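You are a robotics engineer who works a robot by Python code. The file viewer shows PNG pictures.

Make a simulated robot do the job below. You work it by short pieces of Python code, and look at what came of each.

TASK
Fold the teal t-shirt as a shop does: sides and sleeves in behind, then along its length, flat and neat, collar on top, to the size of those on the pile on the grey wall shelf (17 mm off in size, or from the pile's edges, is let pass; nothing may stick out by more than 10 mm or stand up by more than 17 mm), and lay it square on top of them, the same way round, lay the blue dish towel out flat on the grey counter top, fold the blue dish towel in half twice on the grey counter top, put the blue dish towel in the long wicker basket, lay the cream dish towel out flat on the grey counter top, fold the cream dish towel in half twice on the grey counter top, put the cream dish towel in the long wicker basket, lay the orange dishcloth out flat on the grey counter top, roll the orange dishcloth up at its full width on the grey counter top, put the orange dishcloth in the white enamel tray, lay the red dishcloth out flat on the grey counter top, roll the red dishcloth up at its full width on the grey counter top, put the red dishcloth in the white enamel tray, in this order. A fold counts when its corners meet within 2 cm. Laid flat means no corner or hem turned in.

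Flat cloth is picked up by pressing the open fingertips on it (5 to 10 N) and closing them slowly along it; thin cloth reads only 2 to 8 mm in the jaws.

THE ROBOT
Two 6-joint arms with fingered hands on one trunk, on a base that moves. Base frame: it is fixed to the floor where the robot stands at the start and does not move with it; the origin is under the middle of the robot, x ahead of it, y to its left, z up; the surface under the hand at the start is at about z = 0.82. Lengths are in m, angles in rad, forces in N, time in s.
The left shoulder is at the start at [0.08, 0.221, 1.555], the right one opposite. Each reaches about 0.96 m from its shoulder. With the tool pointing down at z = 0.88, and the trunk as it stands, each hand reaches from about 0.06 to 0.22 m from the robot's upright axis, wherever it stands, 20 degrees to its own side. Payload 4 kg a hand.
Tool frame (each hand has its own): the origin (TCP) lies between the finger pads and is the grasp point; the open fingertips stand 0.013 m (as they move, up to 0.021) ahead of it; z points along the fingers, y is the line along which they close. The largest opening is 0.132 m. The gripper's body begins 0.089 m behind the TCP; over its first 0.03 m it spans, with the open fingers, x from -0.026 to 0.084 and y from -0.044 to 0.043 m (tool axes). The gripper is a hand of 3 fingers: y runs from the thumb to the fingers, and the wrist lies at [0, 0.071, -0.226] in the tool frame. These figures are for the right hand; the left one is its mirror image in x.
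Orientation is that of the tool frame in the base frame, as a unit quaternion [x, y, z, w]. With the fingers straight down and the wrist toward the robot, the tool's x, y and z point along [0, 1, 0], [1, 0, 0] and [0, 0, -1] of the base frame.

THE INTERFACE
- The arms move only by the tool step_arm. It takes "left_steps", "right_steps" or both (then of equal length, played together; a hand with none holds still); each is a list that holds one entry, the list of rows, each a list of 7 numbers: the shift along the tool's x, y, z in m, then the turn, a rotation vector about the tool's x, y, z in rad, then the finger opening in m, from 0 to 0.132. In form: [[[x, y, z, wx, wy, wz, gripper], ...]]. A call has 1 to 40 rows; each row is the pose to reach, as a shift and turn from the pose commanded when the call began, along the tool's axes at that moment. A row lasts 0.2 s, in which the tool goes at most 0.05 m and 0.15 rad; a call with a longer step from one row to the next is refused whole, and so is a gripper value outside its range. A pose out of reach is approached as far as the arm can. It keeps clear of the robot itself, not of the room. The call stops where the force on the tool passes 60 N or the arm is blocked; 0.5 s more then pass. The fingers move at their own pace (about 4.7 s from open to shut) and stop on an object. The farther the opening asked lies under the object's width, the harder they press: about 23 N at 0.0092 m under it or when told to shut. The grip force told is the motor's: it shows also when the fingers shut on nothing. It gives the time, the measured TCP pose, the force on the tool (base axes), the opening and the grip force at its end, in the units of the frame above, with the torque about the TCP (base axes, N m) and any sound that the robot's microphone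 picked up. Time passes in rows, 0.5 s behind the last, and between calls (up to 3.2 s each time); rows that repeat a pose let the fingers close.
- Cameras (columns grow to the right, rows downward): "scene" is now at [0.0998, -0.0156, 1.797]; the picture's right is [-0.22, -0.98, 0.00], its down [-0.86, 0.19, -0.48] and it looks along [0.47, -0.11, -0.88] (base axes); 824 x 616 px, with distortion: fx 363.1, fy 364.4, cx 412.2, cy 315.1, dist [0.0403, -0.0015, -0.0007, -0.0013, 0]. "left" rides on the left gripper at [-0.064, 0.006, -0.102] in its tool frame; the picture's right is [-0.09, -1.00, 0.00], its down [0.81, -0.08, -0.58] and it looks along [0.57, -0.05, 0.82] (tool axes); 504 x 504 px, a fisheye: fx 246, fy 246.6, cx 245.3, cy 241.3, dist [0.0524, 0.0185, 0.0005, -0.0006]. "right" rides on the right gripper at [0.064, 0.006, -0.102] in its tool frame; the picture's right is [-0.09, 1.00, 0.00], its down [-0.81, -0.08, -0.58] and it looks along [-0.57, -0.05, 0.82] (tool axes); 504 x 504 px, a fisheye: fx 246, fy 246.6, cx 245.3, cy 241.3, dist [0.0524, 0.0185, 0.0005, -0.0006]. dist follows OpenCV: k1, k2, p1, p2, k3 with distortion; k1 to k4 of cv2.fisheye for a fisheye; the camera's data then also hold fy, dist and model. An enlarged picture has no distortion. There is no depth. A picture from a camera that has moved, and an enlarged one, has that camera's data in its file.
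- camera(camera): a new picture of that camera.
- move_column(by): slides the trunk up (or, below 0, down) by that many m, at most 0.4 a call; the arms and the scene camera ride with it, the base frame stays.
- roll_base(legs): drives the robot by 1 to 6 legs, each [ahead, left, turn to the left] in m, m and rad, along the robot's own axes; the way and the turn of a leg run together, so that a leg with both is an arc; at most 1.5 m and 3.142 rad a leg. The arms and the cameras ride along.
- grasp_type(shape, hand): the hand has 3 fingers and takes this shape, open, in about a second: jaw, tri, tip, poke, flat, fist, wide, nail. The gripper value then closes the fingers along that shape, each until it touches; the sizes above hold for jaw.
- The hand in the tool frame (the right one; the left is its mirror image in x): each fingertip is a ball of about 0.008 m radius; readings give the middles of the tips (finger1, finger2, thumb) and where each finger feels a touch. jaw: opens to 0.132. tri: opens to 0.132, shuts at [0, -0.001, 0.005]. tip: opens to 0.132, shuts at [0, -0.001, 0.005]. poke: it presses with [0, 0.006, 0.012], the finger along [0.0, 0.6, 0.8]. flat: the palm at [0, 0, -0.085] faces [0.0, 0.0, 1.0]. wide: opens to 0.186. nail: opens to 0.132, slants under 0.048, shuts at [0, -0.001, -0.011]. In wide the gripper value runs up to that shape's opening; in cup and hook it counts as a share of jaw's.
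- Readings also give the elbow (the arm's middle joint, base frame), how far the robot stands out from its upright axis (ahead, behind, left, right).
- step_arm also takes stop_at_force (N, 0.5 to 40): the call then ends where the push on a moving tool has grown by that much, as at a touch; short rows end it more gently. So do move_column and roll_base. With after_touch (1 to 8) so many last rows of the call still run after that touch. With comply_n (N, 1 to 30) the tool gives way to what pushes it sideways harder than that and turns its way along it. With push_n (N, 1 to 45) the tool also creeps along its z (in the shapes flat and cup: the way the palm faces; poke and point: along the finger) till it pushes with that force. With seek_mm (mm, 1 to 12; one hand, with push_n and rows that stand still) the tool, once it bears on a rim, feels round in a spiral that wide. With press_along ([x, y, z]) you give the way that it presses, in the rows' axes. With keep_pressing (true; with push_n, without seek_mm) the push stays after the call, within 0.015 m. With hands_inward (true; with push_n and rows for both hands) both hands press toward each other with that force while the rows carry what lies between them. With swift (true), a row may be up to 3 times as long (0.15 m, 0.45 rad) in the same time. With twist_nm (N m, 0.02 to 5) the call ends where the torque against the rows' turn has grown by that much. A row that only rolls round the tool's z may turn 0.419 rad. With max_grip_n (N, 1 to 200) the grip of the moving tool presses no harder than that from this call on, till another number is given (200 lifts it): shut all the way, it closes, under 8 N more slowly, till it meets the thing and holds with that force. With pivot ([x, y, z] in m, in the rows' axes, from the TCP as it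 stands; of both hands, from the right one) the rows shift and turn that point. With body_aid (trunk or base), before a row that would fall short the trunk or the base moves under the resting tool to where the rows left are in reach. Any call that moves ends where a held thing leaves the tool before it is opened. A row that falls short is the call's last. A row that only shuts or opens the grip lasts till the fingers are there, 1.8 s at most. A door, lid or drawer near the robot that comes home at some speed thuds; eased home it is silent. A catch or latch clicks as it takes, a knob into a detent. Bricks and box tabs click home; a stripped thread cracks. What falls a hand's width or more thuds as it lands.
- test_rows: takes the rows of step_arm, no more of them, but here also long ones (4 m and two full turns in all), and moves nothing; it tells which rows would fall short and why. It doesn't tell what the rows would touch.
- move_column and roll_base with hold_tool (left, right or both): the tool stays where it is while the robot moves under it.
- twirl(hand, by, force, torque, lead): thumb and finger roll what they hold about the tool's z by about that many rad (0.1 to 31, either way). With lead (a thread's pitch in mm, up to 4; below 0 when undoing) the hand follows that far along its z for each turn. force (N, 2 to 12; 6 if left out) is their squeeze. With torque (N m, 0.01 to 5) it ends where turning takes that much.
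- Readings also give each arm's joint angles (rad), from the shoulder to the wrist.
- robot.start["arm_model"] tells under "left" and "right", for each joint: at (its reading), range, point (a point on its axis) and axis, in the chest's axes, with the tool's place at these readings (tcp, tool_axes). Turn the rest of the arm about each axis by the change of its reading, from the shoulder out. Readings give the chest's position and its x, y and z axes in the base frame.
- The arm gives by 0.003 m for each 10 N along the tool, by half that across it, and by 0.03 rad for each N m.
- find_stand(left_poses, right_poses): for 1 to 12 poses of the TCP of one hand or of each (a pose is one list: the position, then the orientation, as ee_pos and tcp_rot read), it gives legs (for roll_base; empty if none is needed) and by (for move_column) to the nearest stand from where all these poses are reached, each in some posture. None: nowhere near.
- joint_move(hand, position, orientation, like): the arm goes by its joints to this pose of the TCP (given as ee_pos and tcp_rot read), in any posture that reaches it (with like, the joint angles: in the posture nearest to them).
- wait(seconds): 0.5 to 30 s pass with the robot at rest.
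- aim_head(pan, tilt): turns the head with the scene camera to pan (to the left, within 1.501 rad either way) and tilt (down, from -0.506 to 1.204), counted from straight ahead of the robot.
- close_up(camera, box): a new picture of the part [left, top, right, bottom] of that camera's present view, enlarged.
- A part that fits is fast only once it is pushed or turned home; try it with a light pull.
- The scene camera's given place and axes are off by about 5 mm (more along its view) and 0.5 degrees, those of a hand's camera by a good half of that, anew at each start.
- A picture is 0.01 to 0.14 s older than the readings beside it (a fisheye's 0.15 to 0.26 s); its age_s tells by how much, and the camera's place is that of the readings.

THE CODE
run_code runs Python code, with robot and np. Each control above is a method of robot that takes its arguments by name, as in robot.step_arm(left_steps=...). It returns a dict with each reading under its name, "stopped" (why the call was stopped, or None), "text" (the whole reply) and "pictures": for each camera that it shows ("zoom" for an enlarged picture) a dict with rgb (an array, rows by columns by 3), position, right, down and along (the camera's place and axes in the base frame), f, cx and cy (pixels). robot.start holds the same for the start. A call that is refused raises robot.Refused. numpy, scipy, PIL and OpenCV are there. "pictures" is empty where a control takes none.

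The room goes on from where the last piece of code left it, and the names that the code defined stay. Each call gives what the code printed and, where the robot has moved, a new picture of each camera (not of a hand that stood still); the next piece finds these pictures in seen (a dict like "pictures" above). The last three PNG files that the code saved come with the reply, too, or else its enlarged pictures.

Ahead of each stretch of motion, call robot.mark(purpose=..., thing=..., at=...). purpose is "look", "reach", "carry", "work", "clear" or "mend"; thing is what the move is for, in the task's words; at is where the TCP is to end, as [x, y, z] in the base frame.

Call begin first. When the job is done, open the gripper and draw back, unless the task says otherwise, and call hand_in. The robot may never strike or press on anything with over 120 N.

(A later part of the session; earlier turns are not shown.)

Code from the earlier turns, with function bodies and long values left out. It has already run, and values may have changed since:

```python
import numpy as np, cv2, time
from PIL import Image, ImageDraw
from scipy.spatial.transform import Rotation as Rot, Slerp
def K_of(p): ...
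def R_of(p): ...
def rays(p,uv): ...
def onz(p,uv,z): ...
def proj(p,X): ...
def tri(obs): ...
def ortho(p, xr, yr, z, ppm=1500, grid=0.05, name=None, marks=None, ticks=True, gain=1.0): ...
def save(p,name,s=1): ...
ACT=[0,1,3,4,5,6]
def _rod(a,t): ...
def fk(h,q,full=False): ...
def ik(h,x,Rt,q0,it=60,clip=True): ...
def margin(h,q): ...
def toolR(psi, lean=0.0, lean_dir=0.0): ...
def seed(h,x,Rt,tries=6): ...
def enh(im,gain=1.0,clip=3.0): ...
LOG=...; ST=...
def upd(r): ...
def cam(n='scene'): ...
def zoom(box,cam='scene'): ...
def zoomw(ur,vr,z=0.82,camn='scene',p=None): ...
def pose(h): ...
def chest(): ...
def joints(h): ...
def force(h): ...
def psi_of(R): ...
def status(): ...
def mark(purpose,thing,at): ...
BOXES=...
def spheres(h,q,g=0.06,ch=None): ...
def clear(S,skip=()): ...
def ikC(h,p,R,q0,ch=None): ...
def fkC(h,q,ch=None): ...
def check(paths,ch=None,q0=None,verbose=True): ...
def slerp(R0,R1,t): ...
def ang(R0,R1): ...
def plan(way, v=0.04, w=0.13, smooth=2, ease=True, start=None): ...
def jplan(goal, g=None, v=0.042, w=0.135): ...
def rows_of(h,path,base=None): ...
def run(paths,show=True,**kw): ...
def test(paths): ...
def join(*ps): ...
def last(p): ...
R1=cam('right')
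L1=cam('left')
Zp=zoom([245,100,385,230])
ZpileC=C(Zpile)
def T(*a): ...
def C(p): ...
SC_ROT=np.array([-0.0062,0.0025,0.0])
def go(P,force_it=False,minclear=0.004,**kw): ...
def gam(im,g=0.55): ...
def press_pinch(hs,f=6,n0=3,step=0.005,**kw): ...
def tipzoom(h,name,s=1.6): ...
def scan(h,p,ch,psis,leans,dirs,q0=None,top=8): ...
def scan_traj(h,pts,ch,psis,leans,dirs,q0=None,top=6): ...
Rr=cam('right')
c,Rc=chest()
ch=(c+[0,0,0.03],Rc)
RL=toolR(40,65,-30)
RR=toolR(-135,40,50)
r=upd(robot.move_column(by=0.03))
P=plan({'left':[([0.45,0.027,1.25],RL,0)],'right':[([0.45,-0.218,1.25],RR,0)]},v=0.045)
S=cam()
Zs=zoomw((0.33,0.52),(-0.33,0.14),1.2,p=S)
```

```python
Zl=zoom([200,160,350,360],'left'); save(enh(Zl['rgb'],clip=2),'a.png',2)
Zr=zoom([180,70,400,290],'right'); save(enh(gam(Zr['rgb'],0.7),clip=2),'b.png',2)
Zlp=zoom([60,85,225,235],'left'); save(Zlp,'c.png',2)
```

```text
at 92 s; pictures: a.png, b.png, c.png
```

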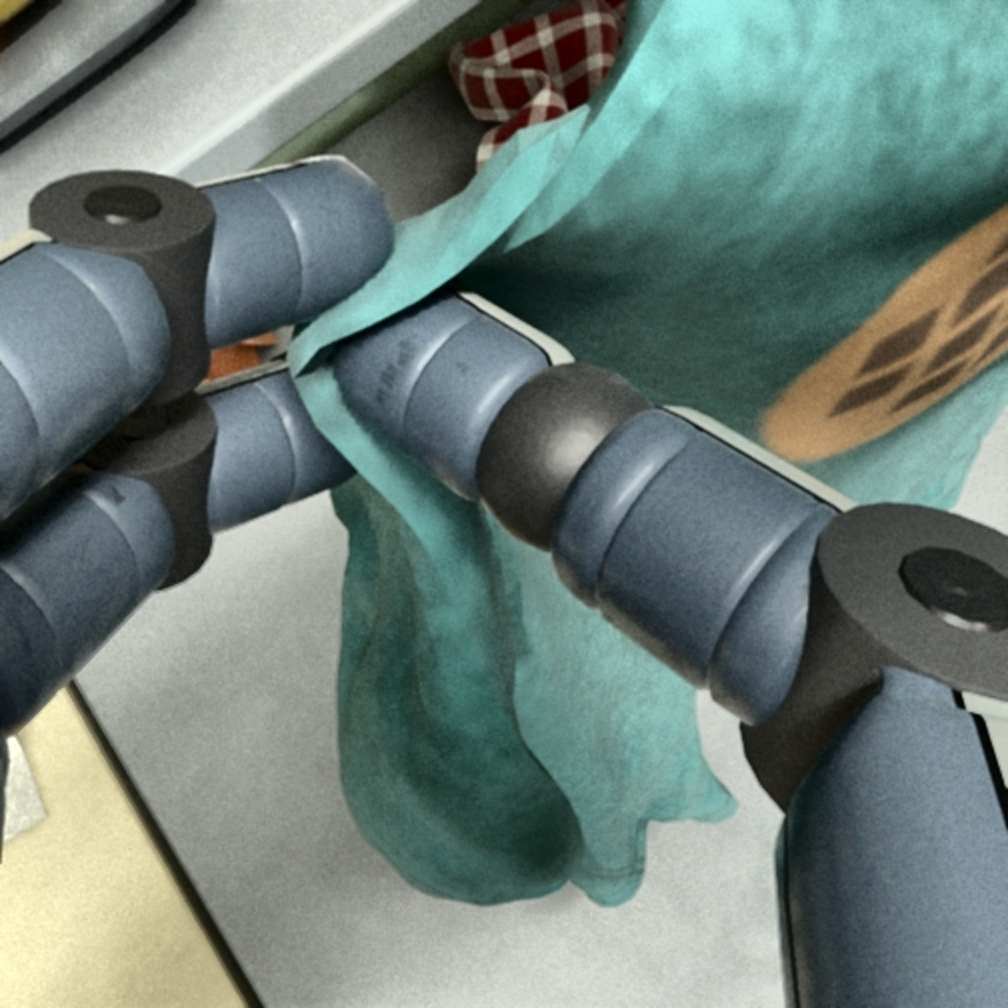

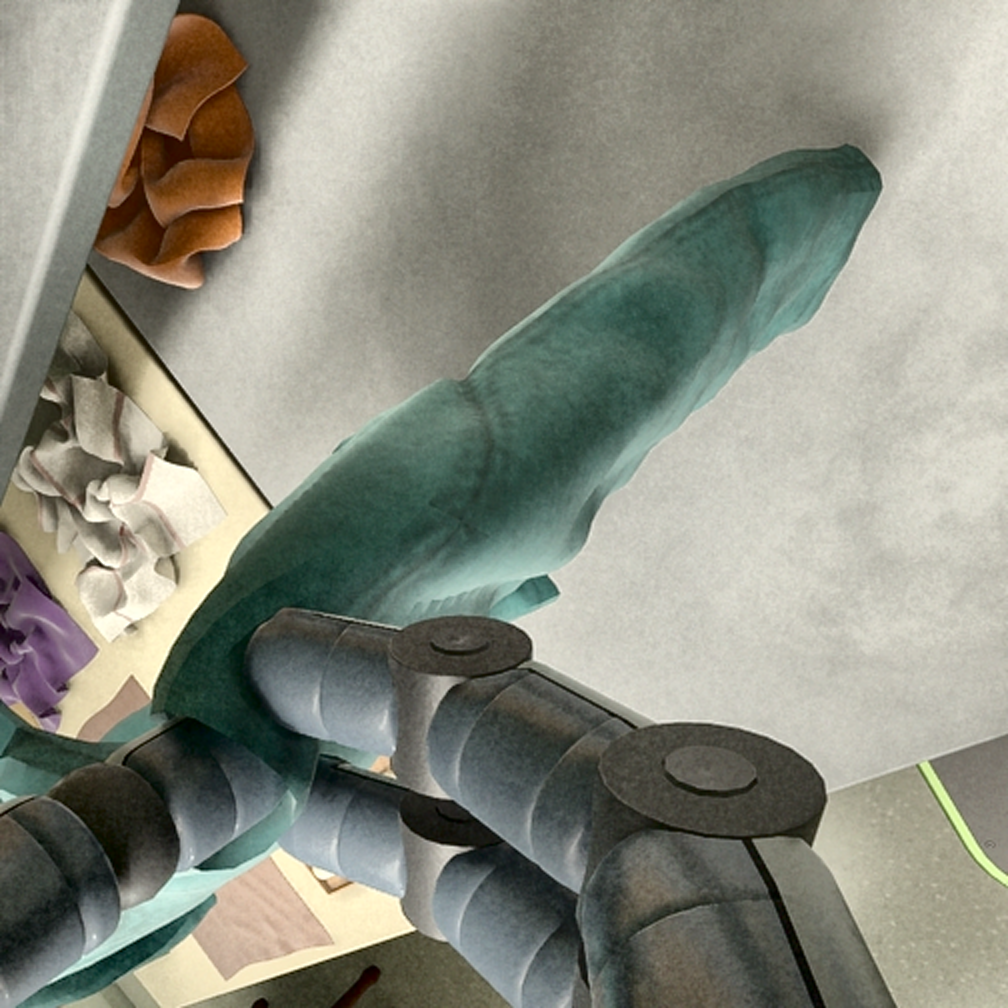

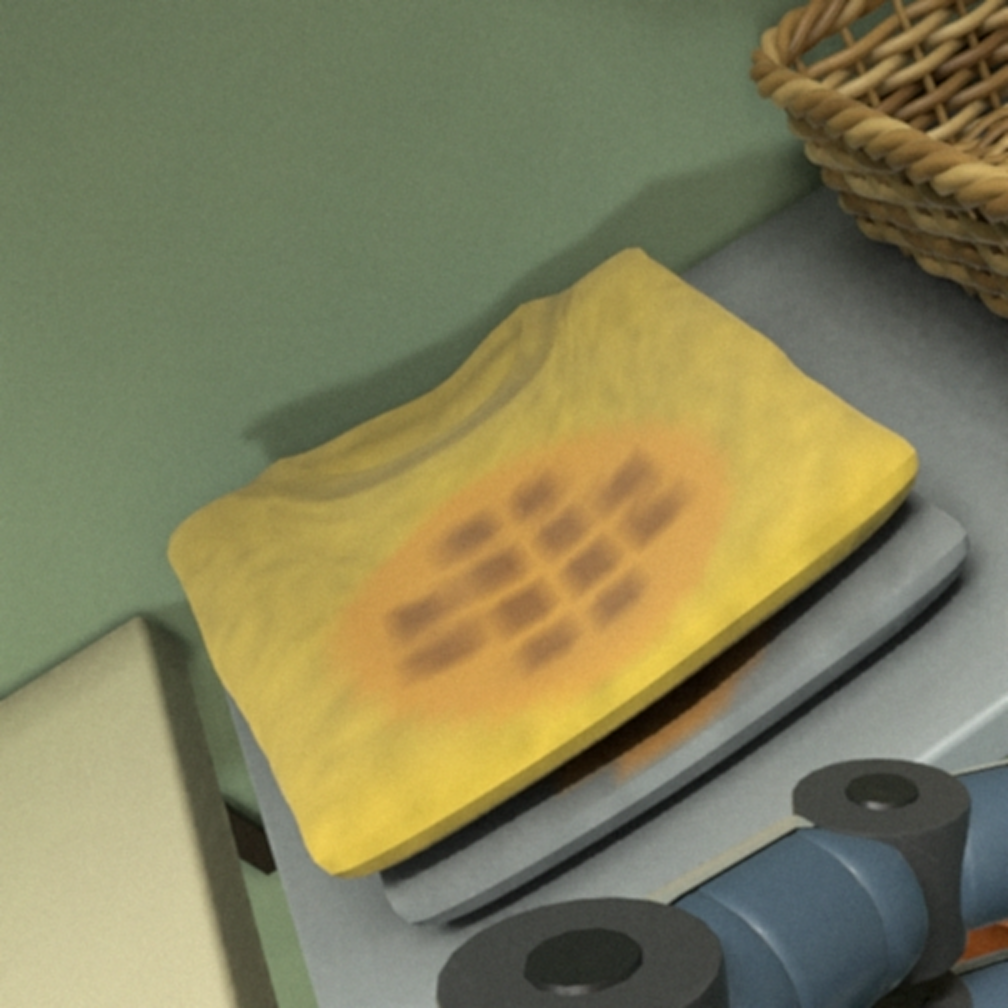

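```python
Zp2=zoom([275,140,390,240]); save(Zp2,'a.png',1.5)
def fixS(p):
    q=dict(p); Rm=R_of(q); Rn=Rot.from_rotvec(SC_ROT).as_matrix()@Rm; q['right'],q['down'],q['along']=Rn; return q
ZpF=fixS(Zp); ZpileF=fixS(ZpileC)
print('print',T((ZpF,(603,425),1.5),(ZpileF,(403,338),1),(Zlp,(538,567),2)))
print('collar L',T((ZpF,(443,78),1.5),(ZpileF,(217,167),1),(Zlp,(276,462),2)))
print('collar R',T((ZpF,(778,51),1.5),(ZpileF,(408,92),1),(Zlp,(522,304),2)))
print('back R',T((ZpF,(912,77),1.5),(ZpileF,(497,88),1),(Zlp,(637,249),2)))
print('back L',T((ZpF,(297,125),1.5),(ZpileF,(140,224),1),(Zlp,(170,540),2)))
print('front L',T((ZpF,(285,600),1.5),(ZpileF,(256,497),1),(Zlp,(327,868),2)))
print('front R',T((ZpF,(946,545),1.5),(ZpileF,(628,343),1),(Zlp,(917,458),2)))
print('grey front R',T((ZpF,(963,622),1.5),(ZpileF,(651,380),1),(Zlp,(968,540),2)))
print('grey front L',T((ZpF,(316,662),1.5),(ZpileF,(284,522),1),(Zlp,(403,915),2)))
print('hem L',T((Zs,(380,705),1.4),(Zl,(612,903),2)),T((Zs,(472,686),1.4),(Zl,(736,808),2)))
print('hem R',T((Zs,(782,585),1.4),(Zr,(880,185),2)))
Lc=cam('left')
print('collar',T((Zs,(438,221),1.4),(Lc,(306,119),1)),T((Zs,(699,195),1.4),(Lc,(391,68),1)))
```

```text
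print (array([0.6948, 0.0609, 1.1915]), array([0.0016, 0.0004, 0.0015]))
collar L (array([0.8565, 0.1147, 1.1861]), array([0.003 , 0.0013, 0.0019]))
collar R (array([0.8572, 0.0139, 1.1879]), array([0.0029, 0.001 , 0.0031]))
back R (array([ 0.8293, -0.0275,  1.1944]), array([0.0039, 0.0011, 0.0037]))
back L (array([0.8286, 0.1536, 1.1929]), array([0.0029, 0.0013, 0.0026]))
front L (array([0.6464, 0.1452, 1.1835]), array([0.0014, 0.0002, 0.0013]))
front R (array([ 0.6343, -0.0313,  1.196 ]), array([0.002 , 0.0013, 0.0029]))
grey front R (array([ 0.6272, -0.033 ,  1.1746]), array([0.0031, 0.0014, 0.0039]))
grey front L (array([0.6472, 0.1446, 1.1603]), array([0.0017, 0.0004, 0.0013]))
hem L (array([0.4249, 0.0259, 0.8738]), array([0.0031, 0.0031])) (array([ 0.4202, -0.0306,  0.9008]), array([0.0042, 0.0042]))
hem R (array([ 0.4755, -0.2268,  0.8911]), array([0.0005, 0.0005]))
collar (array([ 0.4852, -0.0481,  1.2592]), array([0.0017, 0.0017])) (array([ 0.4898, -0.1577,  1.2574]), array([0.002, 0.002]))
at 92 s; pictures: a.png
```

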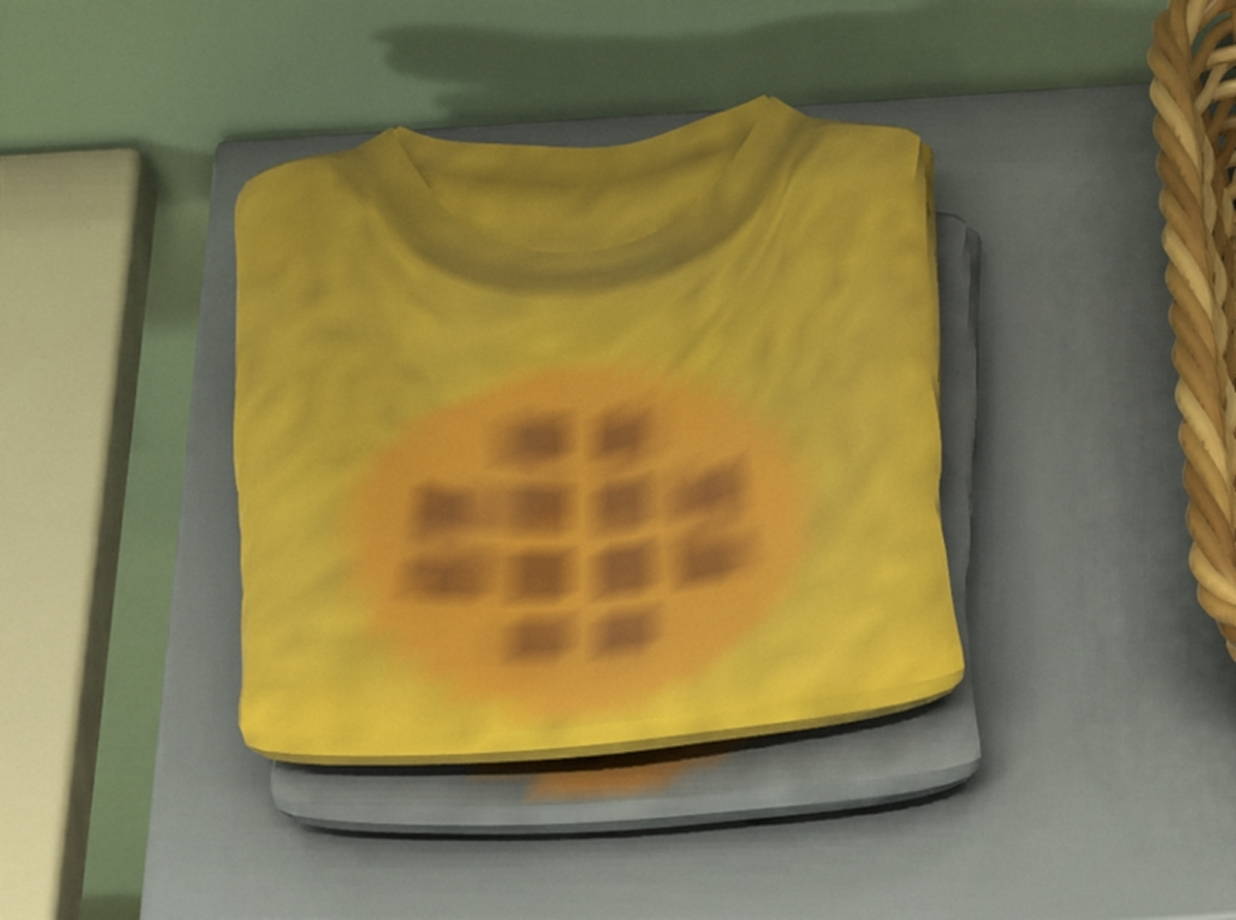

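```python
def simchain(rows,L=0.365,N=16,drag=0.2,lin=0.3,mu=0.5,tau=0.09,start=(0.45,1.25),T_extra=0.8,shelf=True):
    dt=0.002; x=np.c_[np.full(N+1,start[0]),start[1]-np.arange(N+1)*L/N]; x[:,1]=np.maximum(x[:,1],0.823); v=np.zeros_like(x); l=L/N
    R=np.array([start]+list(rows)); ts=0.2*np.arange(len(R)); h1=np.array(start,float); h2=h1.copy(); tr=[]
    for k in range(int((ts[-1]+T_extra)/dt)):
        t=k*dt; aim=np.array([np.interp(t,ts,R[:,0]),np.interp(t,ts,R[:,1])]); h1+=(aim-h1)*dt/tau; h2+=(h1-h2)*dt/tau
        tg=np.gradient(x,axis=0); tg/=np.linalg.norm(tg,axis=1,keepdims=True)+1e-9; n=np.c_[-tg[:,1],tg[:,0]]; vn=(v*n).sum(1,keepdims=True)
        v+=dt*(np.array([0,-9.81])-drag*10*vn*np.abs(vn)*n-lin*v); xo=x.copy(); x=x+dt*v; x[0]=h2; pen=np.zeros(N+1)
        for it in range(6):
            for s in (0,1):
                i=np.arange(s,N,2); d=x[i+1]-x[i]; dn=np.linalg.norm(d,axis=1,keepdims=True); c_=d*(1-l/dn)*0.5; x[i]+=c_; x[i+1]-=c_; x[0]=h2
            m=x[:,1]<0.823; pen[m]+=0.823-x[m,1]; x[m,1]=0.823
            if shelf:
                m=(x[:,0]>0.56)&(x[:,1]>1.135)&(x[:,1]<1.17); x[m,0]=0.56
        dx=x[:,0]-xo[:,0]; x[:,0]-=np.sign(dx)*np.minimum(np.abs(dx),mu*pen); v=(x-xo)/dt
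        if k%50==0: tr.append((t,x.copy()))
    return tr
def drawtr(trs,name):
    I=Image.new('RGB',(500*len(trs),400),'white'); D=ImageDraw.Draw(I)
    for j,tr in enumerate(trs):
        f=lambda p:(500*j+(p[0]-0.15)*750,400-(p[1]-0.8)*750)
        D.rectangle([f((0.56,1.165)),f((0.8,1.135))],fill='gray'); D.line([f((0.222,0.82)),f((0.8,0.82))],fill='black')
        for u in (0.3,0.4,0.5,0.6,0.7): D.text(f((u,0.818)),str(u),fill='black')
        for i,(t,x) in enumerate(tr): D.line([f(p) for p in x],fill=(int(255*i/len(tr)),0,int(255-255*i/len(tr))))
    I.save(name)
rows=[(0.41,1.25),(0.37,1.235),(0.44,1.225),(0.52,1.225),(0.52,1.19),(0.49,1.10),(0.45,1.03),(0.41,0.98)]
rows=[(0.40,1.245),(0.37,1.23),(0.45,1.22),(0.53,1.22),(0.50,1.13),(0.46,1.04),(0.42,0.98)]
trs=[simchain(rows,drag=d,lin=l) for d,l in ((0.0,0.3),(0.25,0.5),(0.4,2.5))]
drawtr(trs,'a.png'); print([ (tr[-1][1][-1].round(3), max(x[-1,0] for t,x in tr).round(3)) for tr in trs])
```

```text
[(array([0.552, 0.823]), np.float64(0.556)), (array([0.496, 0.823]), np.float64(0.496)), (array([0.449, 0.823]), np.float64(0.45))]
at 92 s; pictures: a.png
```

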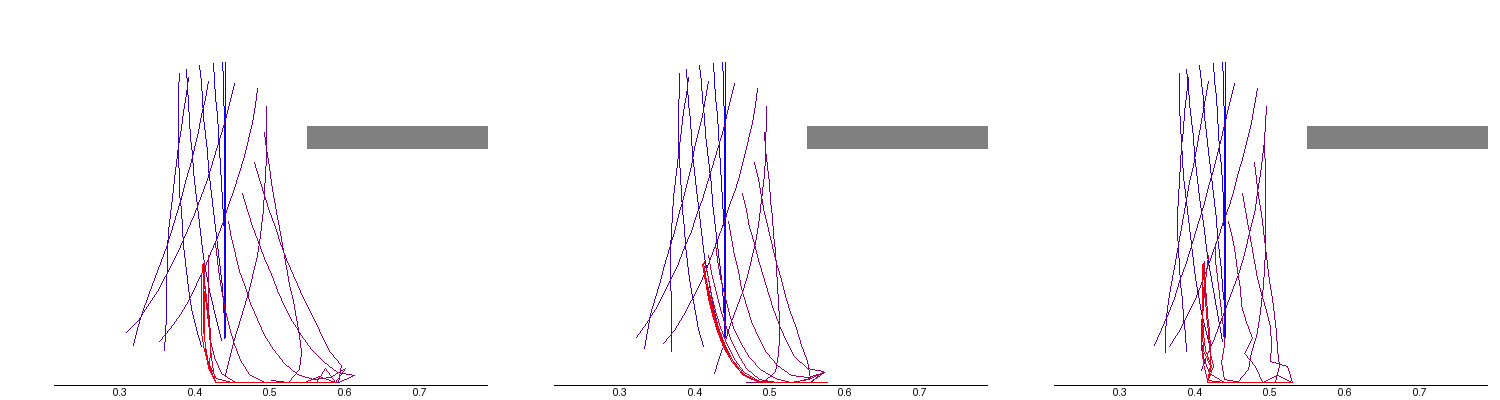

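```python
def simb(ROWS,drag,lin,tau,L=0.365,N=10,mu=0.5,start=(0.45,1.25),T_extra=0.5):
    B=len(ROWS); dt=0.004; l=L/N
    x=np.tile(np.c_[np.full(N+1,start[0]),start[1]-np.arange(N+1)*l],(B,1,1)); v=np.zeros_like(x)
    R=np.concatenate([np.tile(start,(B,1,1)),ROWS],1); h1=R[:,0].copy(); h2=h1.copy(); K=R.shape[1]-1; viol=np.zeros(B)
    for k in range(int((0.2*K+T_extra)/dt)):
        s=min(k*dt/0.2,K-1e-6); i=int(s); aim=R[:,i]+(s-i)*(R[:,i+1]-R[:,i]); h1+=(aim-h1)*dt/tau; h2+=(h1-h2)*dt/tau
        tg=np.gradient(x,axis=1); tg/=np.linalg.norm(tg,axis=2,keepdims=True)+1e-9; n=np.stack([-tg[...,1],tg[...,0]],-1); vn=(v*n).sum(2,keepdims=True)
        v+=dt*(np.array([0,-9.81])-drag*10*vn*np.abs(vn)*n-lin*v); xo=x.copy(); x=x+dt*v; x[:,0]=h2; pen=np.zeros((B,N+1))
        for it in range(6):
            for s0 in (0,1):
                i=np.arange(s0,N,2); d=x[:,i+1]-x[:,i]; dn=np.linalg.norm(d,axis=2,keepdims=True); c_=d*(1-l/dn)*0.5; x[:,i]+=c_; x[:,i+1]-=c_; x[:,0]=h2
            pp=np.maximum(0,0.823-x[...,1]); pen+=pp; x[...,1]+=pp
            m=(x[...,0]>0.56)&(x[...,1]>1.125)&(x[...,1]<1.17); x[...,0][m]=0.56
        dx=x[...,0]-xo[...,0]; x[...,0]-=np.sign(dx)*np.minimum(np.abs(dx),mu*pen); v=(x-xo)/dt
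    return x[:,-1,0]
rng=np.random.default_rng(0)
mu_=np.array([(0.40,1.25),(0.36,1.24),(0.44,1.23),(0.52,1.25),(0.52,1.24),(0.49,1.14),(0.46,1.03),(0.42,0.97)]); sd=np.full(mu_.shape,0.03)
t0=time.time()
for gen in range(9):
    X=mu_+sd*rng.standard_normal((150,)+mu_.shape); X[0]=mu_
    X[...,1]=np.clip(X[...,1],0.9,1.27); X[...,0]=np.clip(X[...,0],0.36,np.where(X[...,1]>1.2,0.525,0.495)); X[:,-1]=(0.41,0.97)
    st=np.linalg.norm(np.diff(np.concatenate([np.tile((0.45,1.25),(150,1,1)),X],1),axis=1),axis=2).max(1)
    res=np.array([simb(X,*a) for a in ((0.0,0.3,0.09),(0.25,0.5,0.07),(0.2,1.0,0.12))])
    sc=np.minimum(res,0.66).mean(0)-5*np.maximum(0,st-0.125); o=np.argsort(-sc)[:20]; mu_=X[o].mean(0); sd=0.7*X[o].std(0)+0.3*sd
print(mu_.round(3),res[:,o[0]],time.time()-t0)
trs=[simchain(mu_,drag=d,lin=l) for d,l in ((0.0,0.3),(0.25,0.5),(0.4,2.5))]
drawtr(trs,'a.png'); print([ (tr[-1][1][-1].round(3)) for tr in trs])
```

```text
[[0.365 1.225]
 [0.362 1.229]
 [0.414 1.25 ]
 [0.524 1.21 ]
 [0.523 1.254]
 [0.491 1.146]
 [0.493 1.027]
 [0.41  0.97 ]] [0.6623 0.6671 0.6285] 11.997957944869995
[array([0.655, 0.823]), array([0.657, 0.823]), array([0.566, 0.823])]
at 92 s; pictures: a.png
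```

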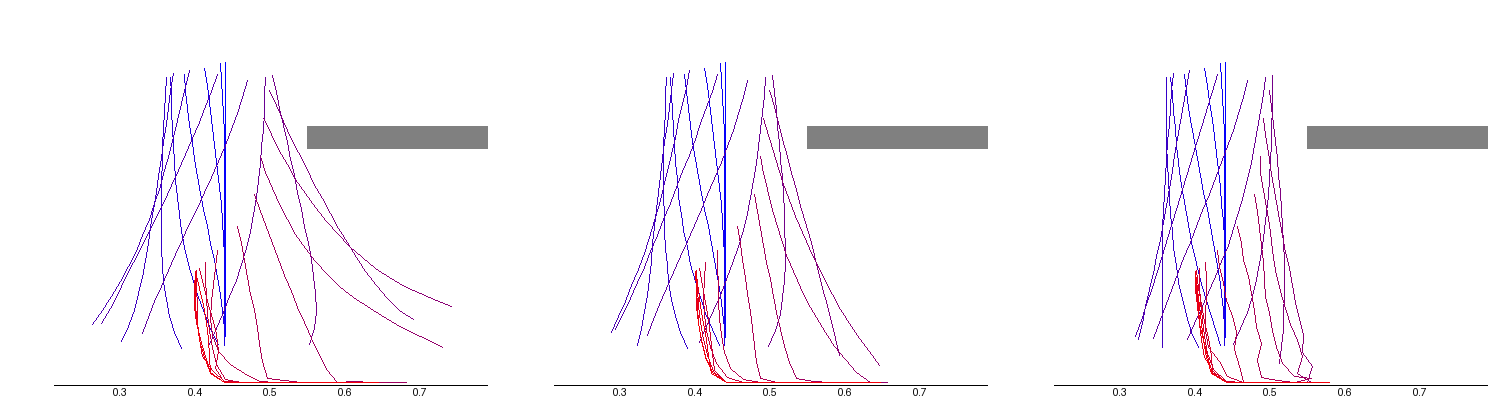

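```python
_sph=spheres
def spheres(h,q,g=0.06,ch=None):
    S=_sph(h,q,g,ch); p,R=fkC(h,q,ch)
    for l,r,n in (([0,-0.052-g*0.25,-0.028],0.012,'tknuckle'),([0.012,0.052+g*0.25,-0.028],0.012,'fknuckle'),([-0.012,0.052+g*0.25,-0.028],0.012,'fknuckle')):
        S.append((p+R@np.array(l),r,n))
    return S
rows=[(0.39,1.235),(0.372,1.228),(0.42,1.24),(0.52,1.235),(0.52,1.245),(0.485,1.145),(0.475,1.035),(0.41,0.97)]
print([simchain(rows,drag=d,lin=l)[-1][1][-1].round(3) for d,l in ((0.0,0.3),(0.25,0.5))])
pl,RL=pose('left'); pr,RR=pose('right')
P={'left':[(np.array([u,0.025,z]),RL,0) for u,z in rows],'right':[(np.array([u,-0.217,z]),RR,0) for u,z in rows]}
mark('work','teal t-shirt',[0.41,-0.217,0.97])
go(P,swift=True,minclear=0.015)
S=cam(); Zs=zoomw((0.3,0.75),(-0.38,0.18),0.83,p=S); save(enh(Zs['rgb'],clip=2),'a.png',1.4)
ortho(Zs,(0.3,0.8),(-0.4,0.2),0.825,1800,name='b.png')
```

```text
[array([0.641, 0.823]), array([0.637, 0.823])]
 chk left n 8 err 0.0001 [] jmargin 0.06 dq 0.30 clear 0.053 fknuckle/shelf@5 q [ 0.24 -0.36  1.66  1.05 -1.34 -0.14]
 chk right n 8 err 0.0001 [] jmargin 0.14 dq 0.35 clear 0.051 tknuckle/shelf@5 q [ 0.18 -0.25  1.6   1.49 -1.06  1.48]
 arms apart 0.198 tknuckle/tknuckle@2
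left [0.4106 0.0235 0.9702] psi 51 z [ 0.78 -0.45 -0.42] F [-0.3 -1.3  0.2] w 0.0038 g 22.8 q [ 0.24 -0.37  1.66  1.06 -1.34 -0.14]
right [ 0.411  -0.2181  0.9702] psi -136 z [ 0.41  0.5  -0.76] F [ 1.3 -0.3  1.6] w 0.0085 g 23.3 q [ 0.18 -0.25  1.61  1.49 -1.07  1.48]
chest [-0.0415 -0.0678  1.5799] hd -5.1 t 94.5 stopped None
at 95 s; pictures: scene, right, left, a.png, b.png
```

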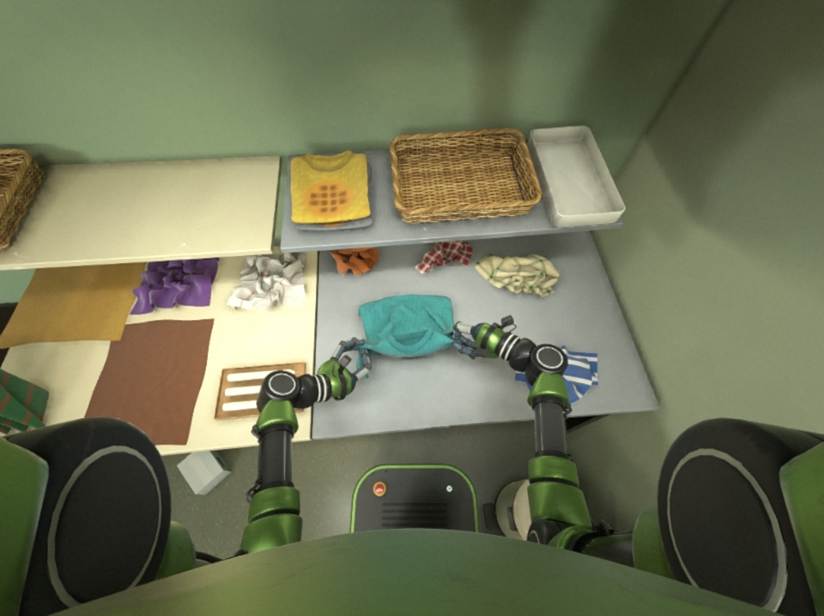

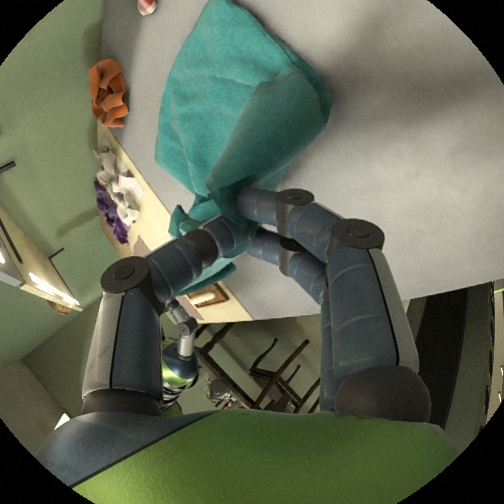

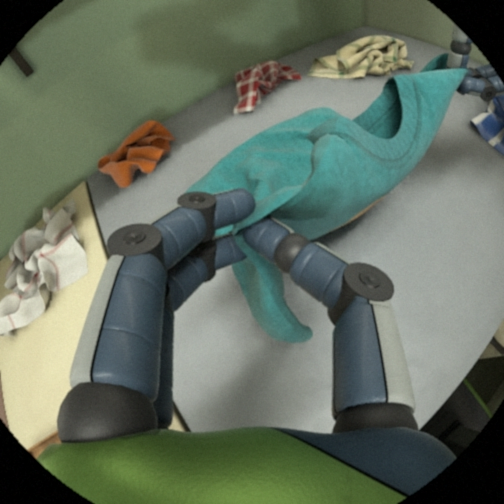

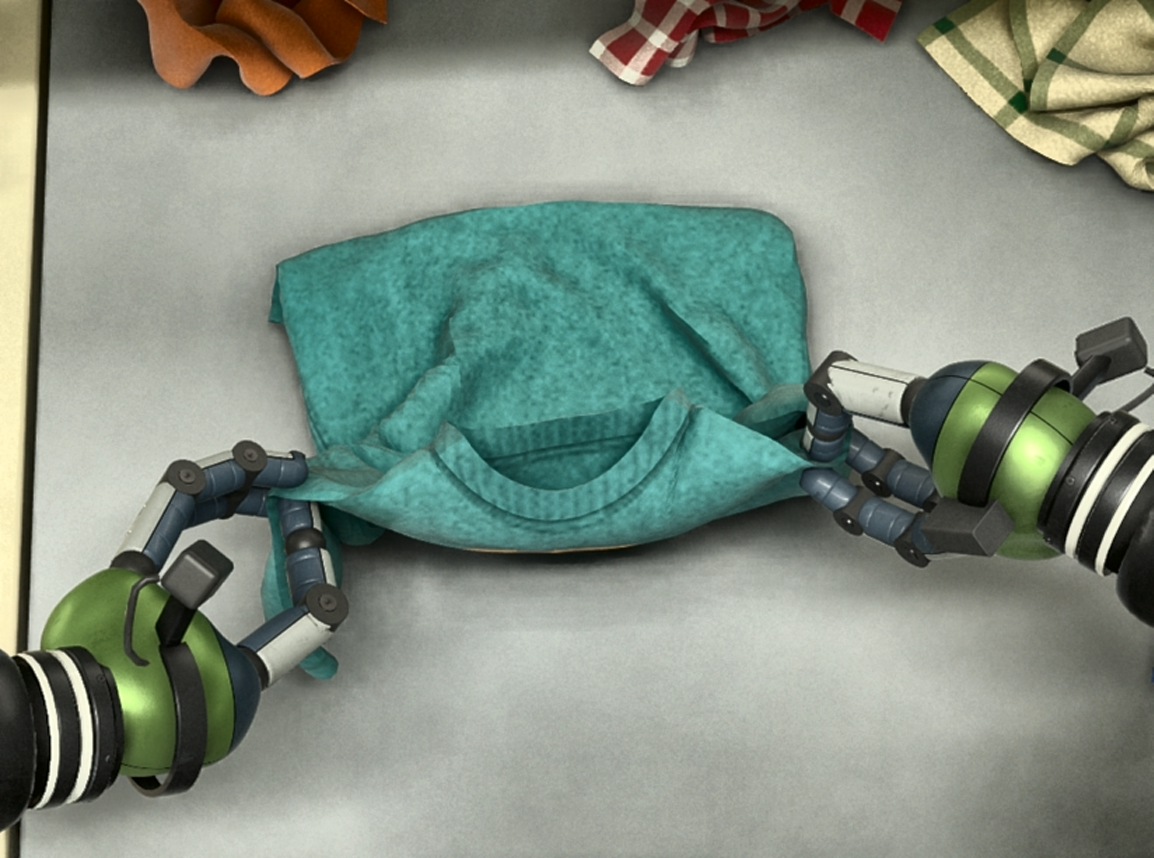

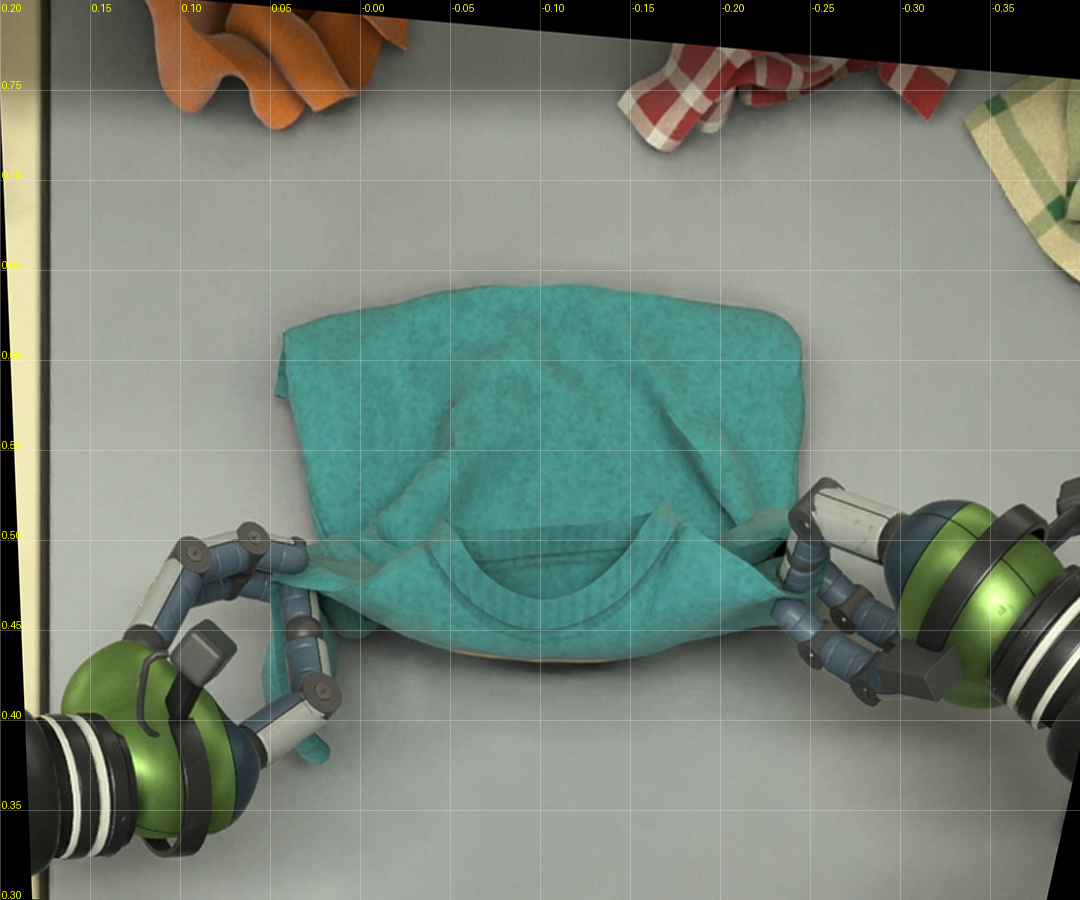

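```python
mark('work','teal t-shirt',[0.255,-0.222,0.85])
P=plan({'left':[([0.35,0.035,0.92],toolR(30,58,-24),0),([0.255,0.022,0.858],toolR(25,48,-22),0)],
        'right':[([0.35,-0.21,0.92],toolR(-138,36,50),0),([0.255,-0.223,0.858],toolR(-140,32,50),0)]},v=0.025)
go(P)
S=cam(); Zs=zoomw((0.18,0.68),(-0.36,0.16),0.83,p=S); save(enh(Zs['rgb'],clip=2),'a.png',1.4)
ortho(Zs,(0.18,0.7),(-0.38,0.18),0.825,1800,name='b.png')
```

```text
chk left n 10 err 0.0000 [] jmargin 0.55 dq 0.08 clear 0.026 tknuckle/counter@8 q [-0.17 -0.6   1.64  0.68 -0.92  0.1 ]
 chk right n 10 err 0.0000 [] jmargin 0.68 dq 0.05 clear 0.022 fknuckle/counter@9 q [ 0.38 -0.48  1.47  1.47 -1.11  1.18]
 arms apart 0.197 cam/tknuckle@9
left [0.2611 0.0233 0.8617] psi 37 z [ 0.7  -0.29 -0.65] F [ 0.3 -0.9  0. ] w 0.0038 g 23.0 q [-0.13 -0.6   1.65  0.7  -0.93  0.05]
right [ 0.263  -0.221   0.8632] psi -142 z [ 0.35  0.41 -0.84] F [1.5 0.2 1.4] w 0.0085 g 23.4 q [ 0.35 -0.48  1.49  1.49 -1.09  1.18]
chest [-0.0422 -0.0674  1.5799] hd -5.1 t 97.7 stopped None
at 98 s; pictures: scene, right, left, a.png, b.png
```

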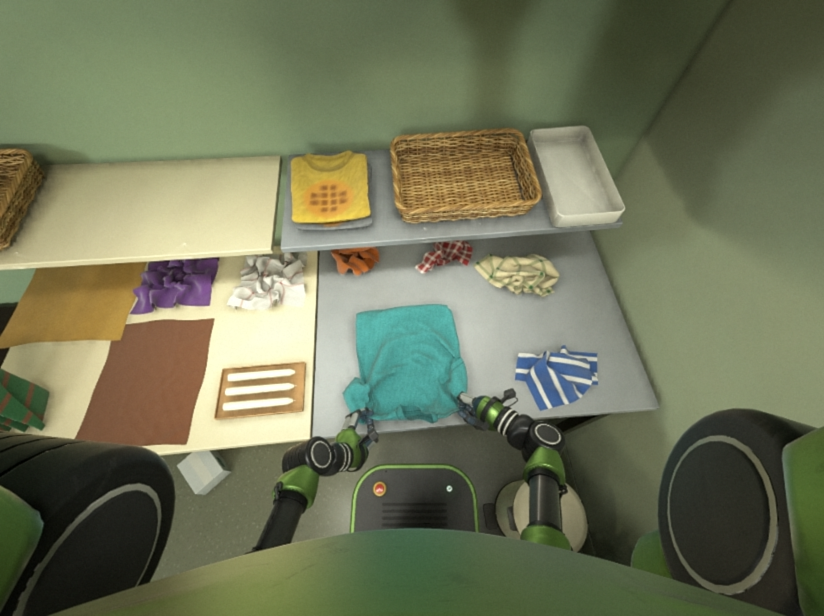

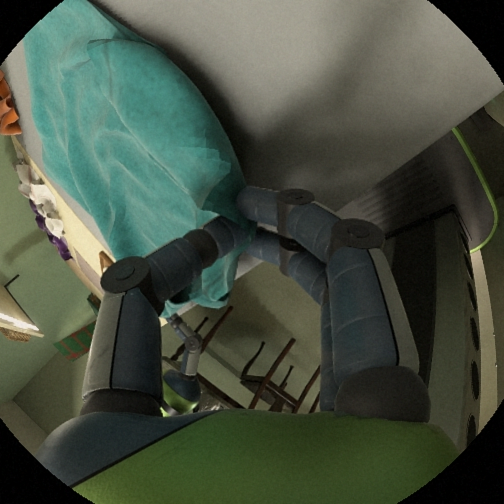

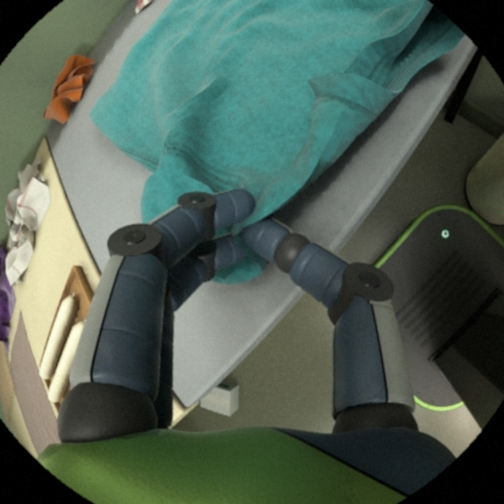

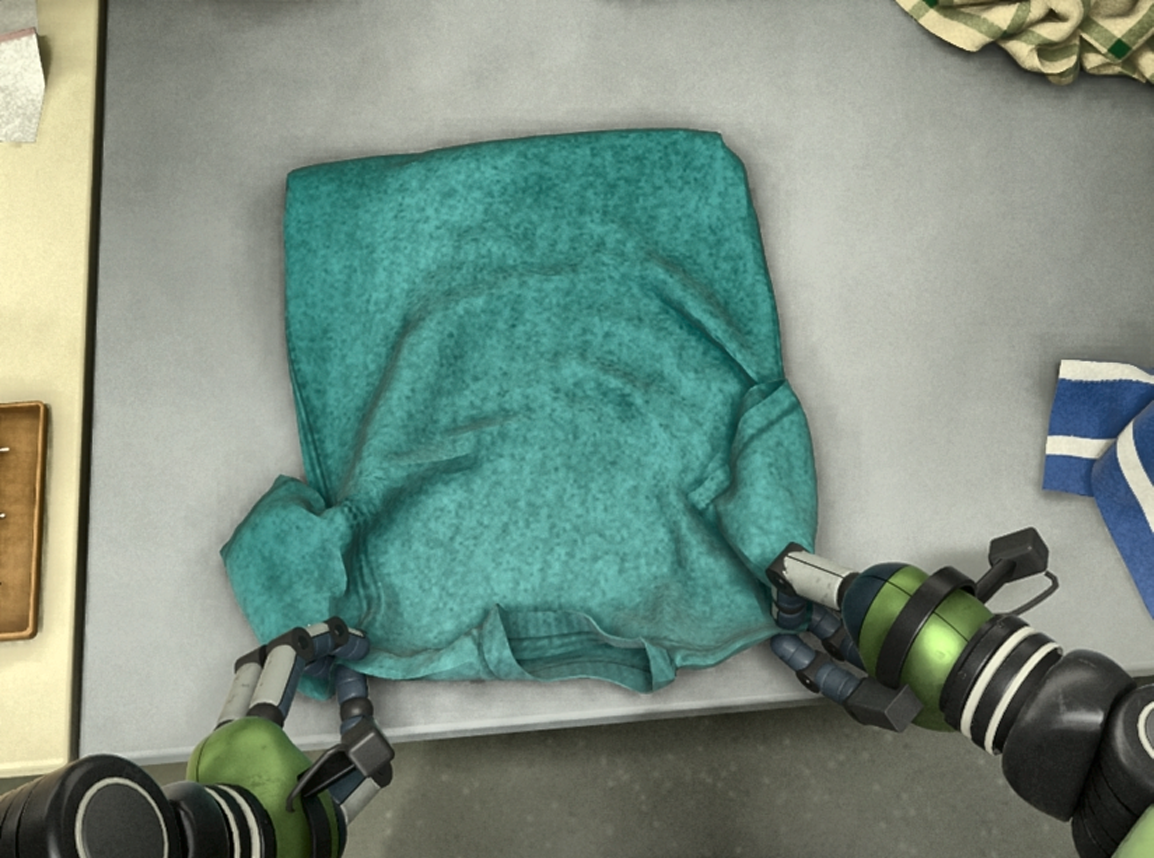

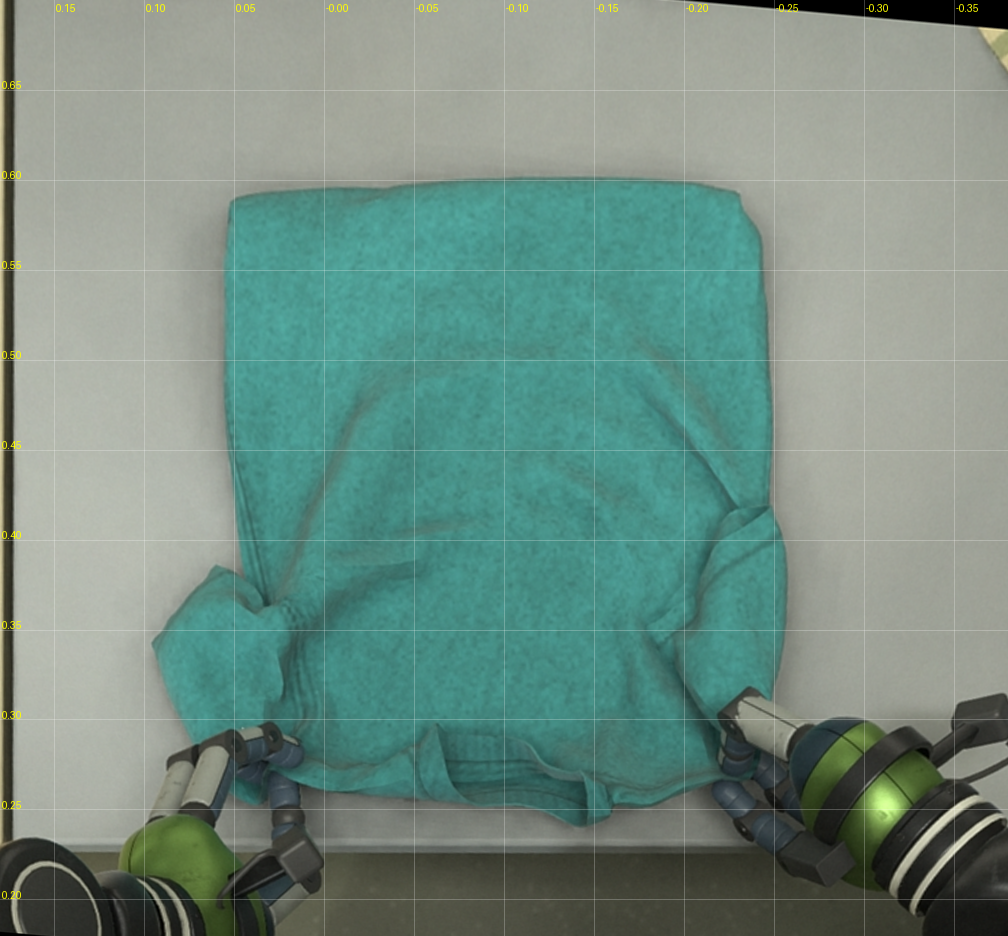

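```python
Za=zoom([345,295,415,345]); save(enh(Za['rgb'],clip=3),'a.png',1.3)
Zb=zoom([400,290,470,340]); save(enh(Zb['rgb'],clip=3),'b.png',1.3)
Zl=zoom([80,0,220,150],'left'); save(enh(Zl['rgb'],clip=3),'c.png',1.8)
```

```text
at 103 s; pictures: a.png, b.png, c.png
```

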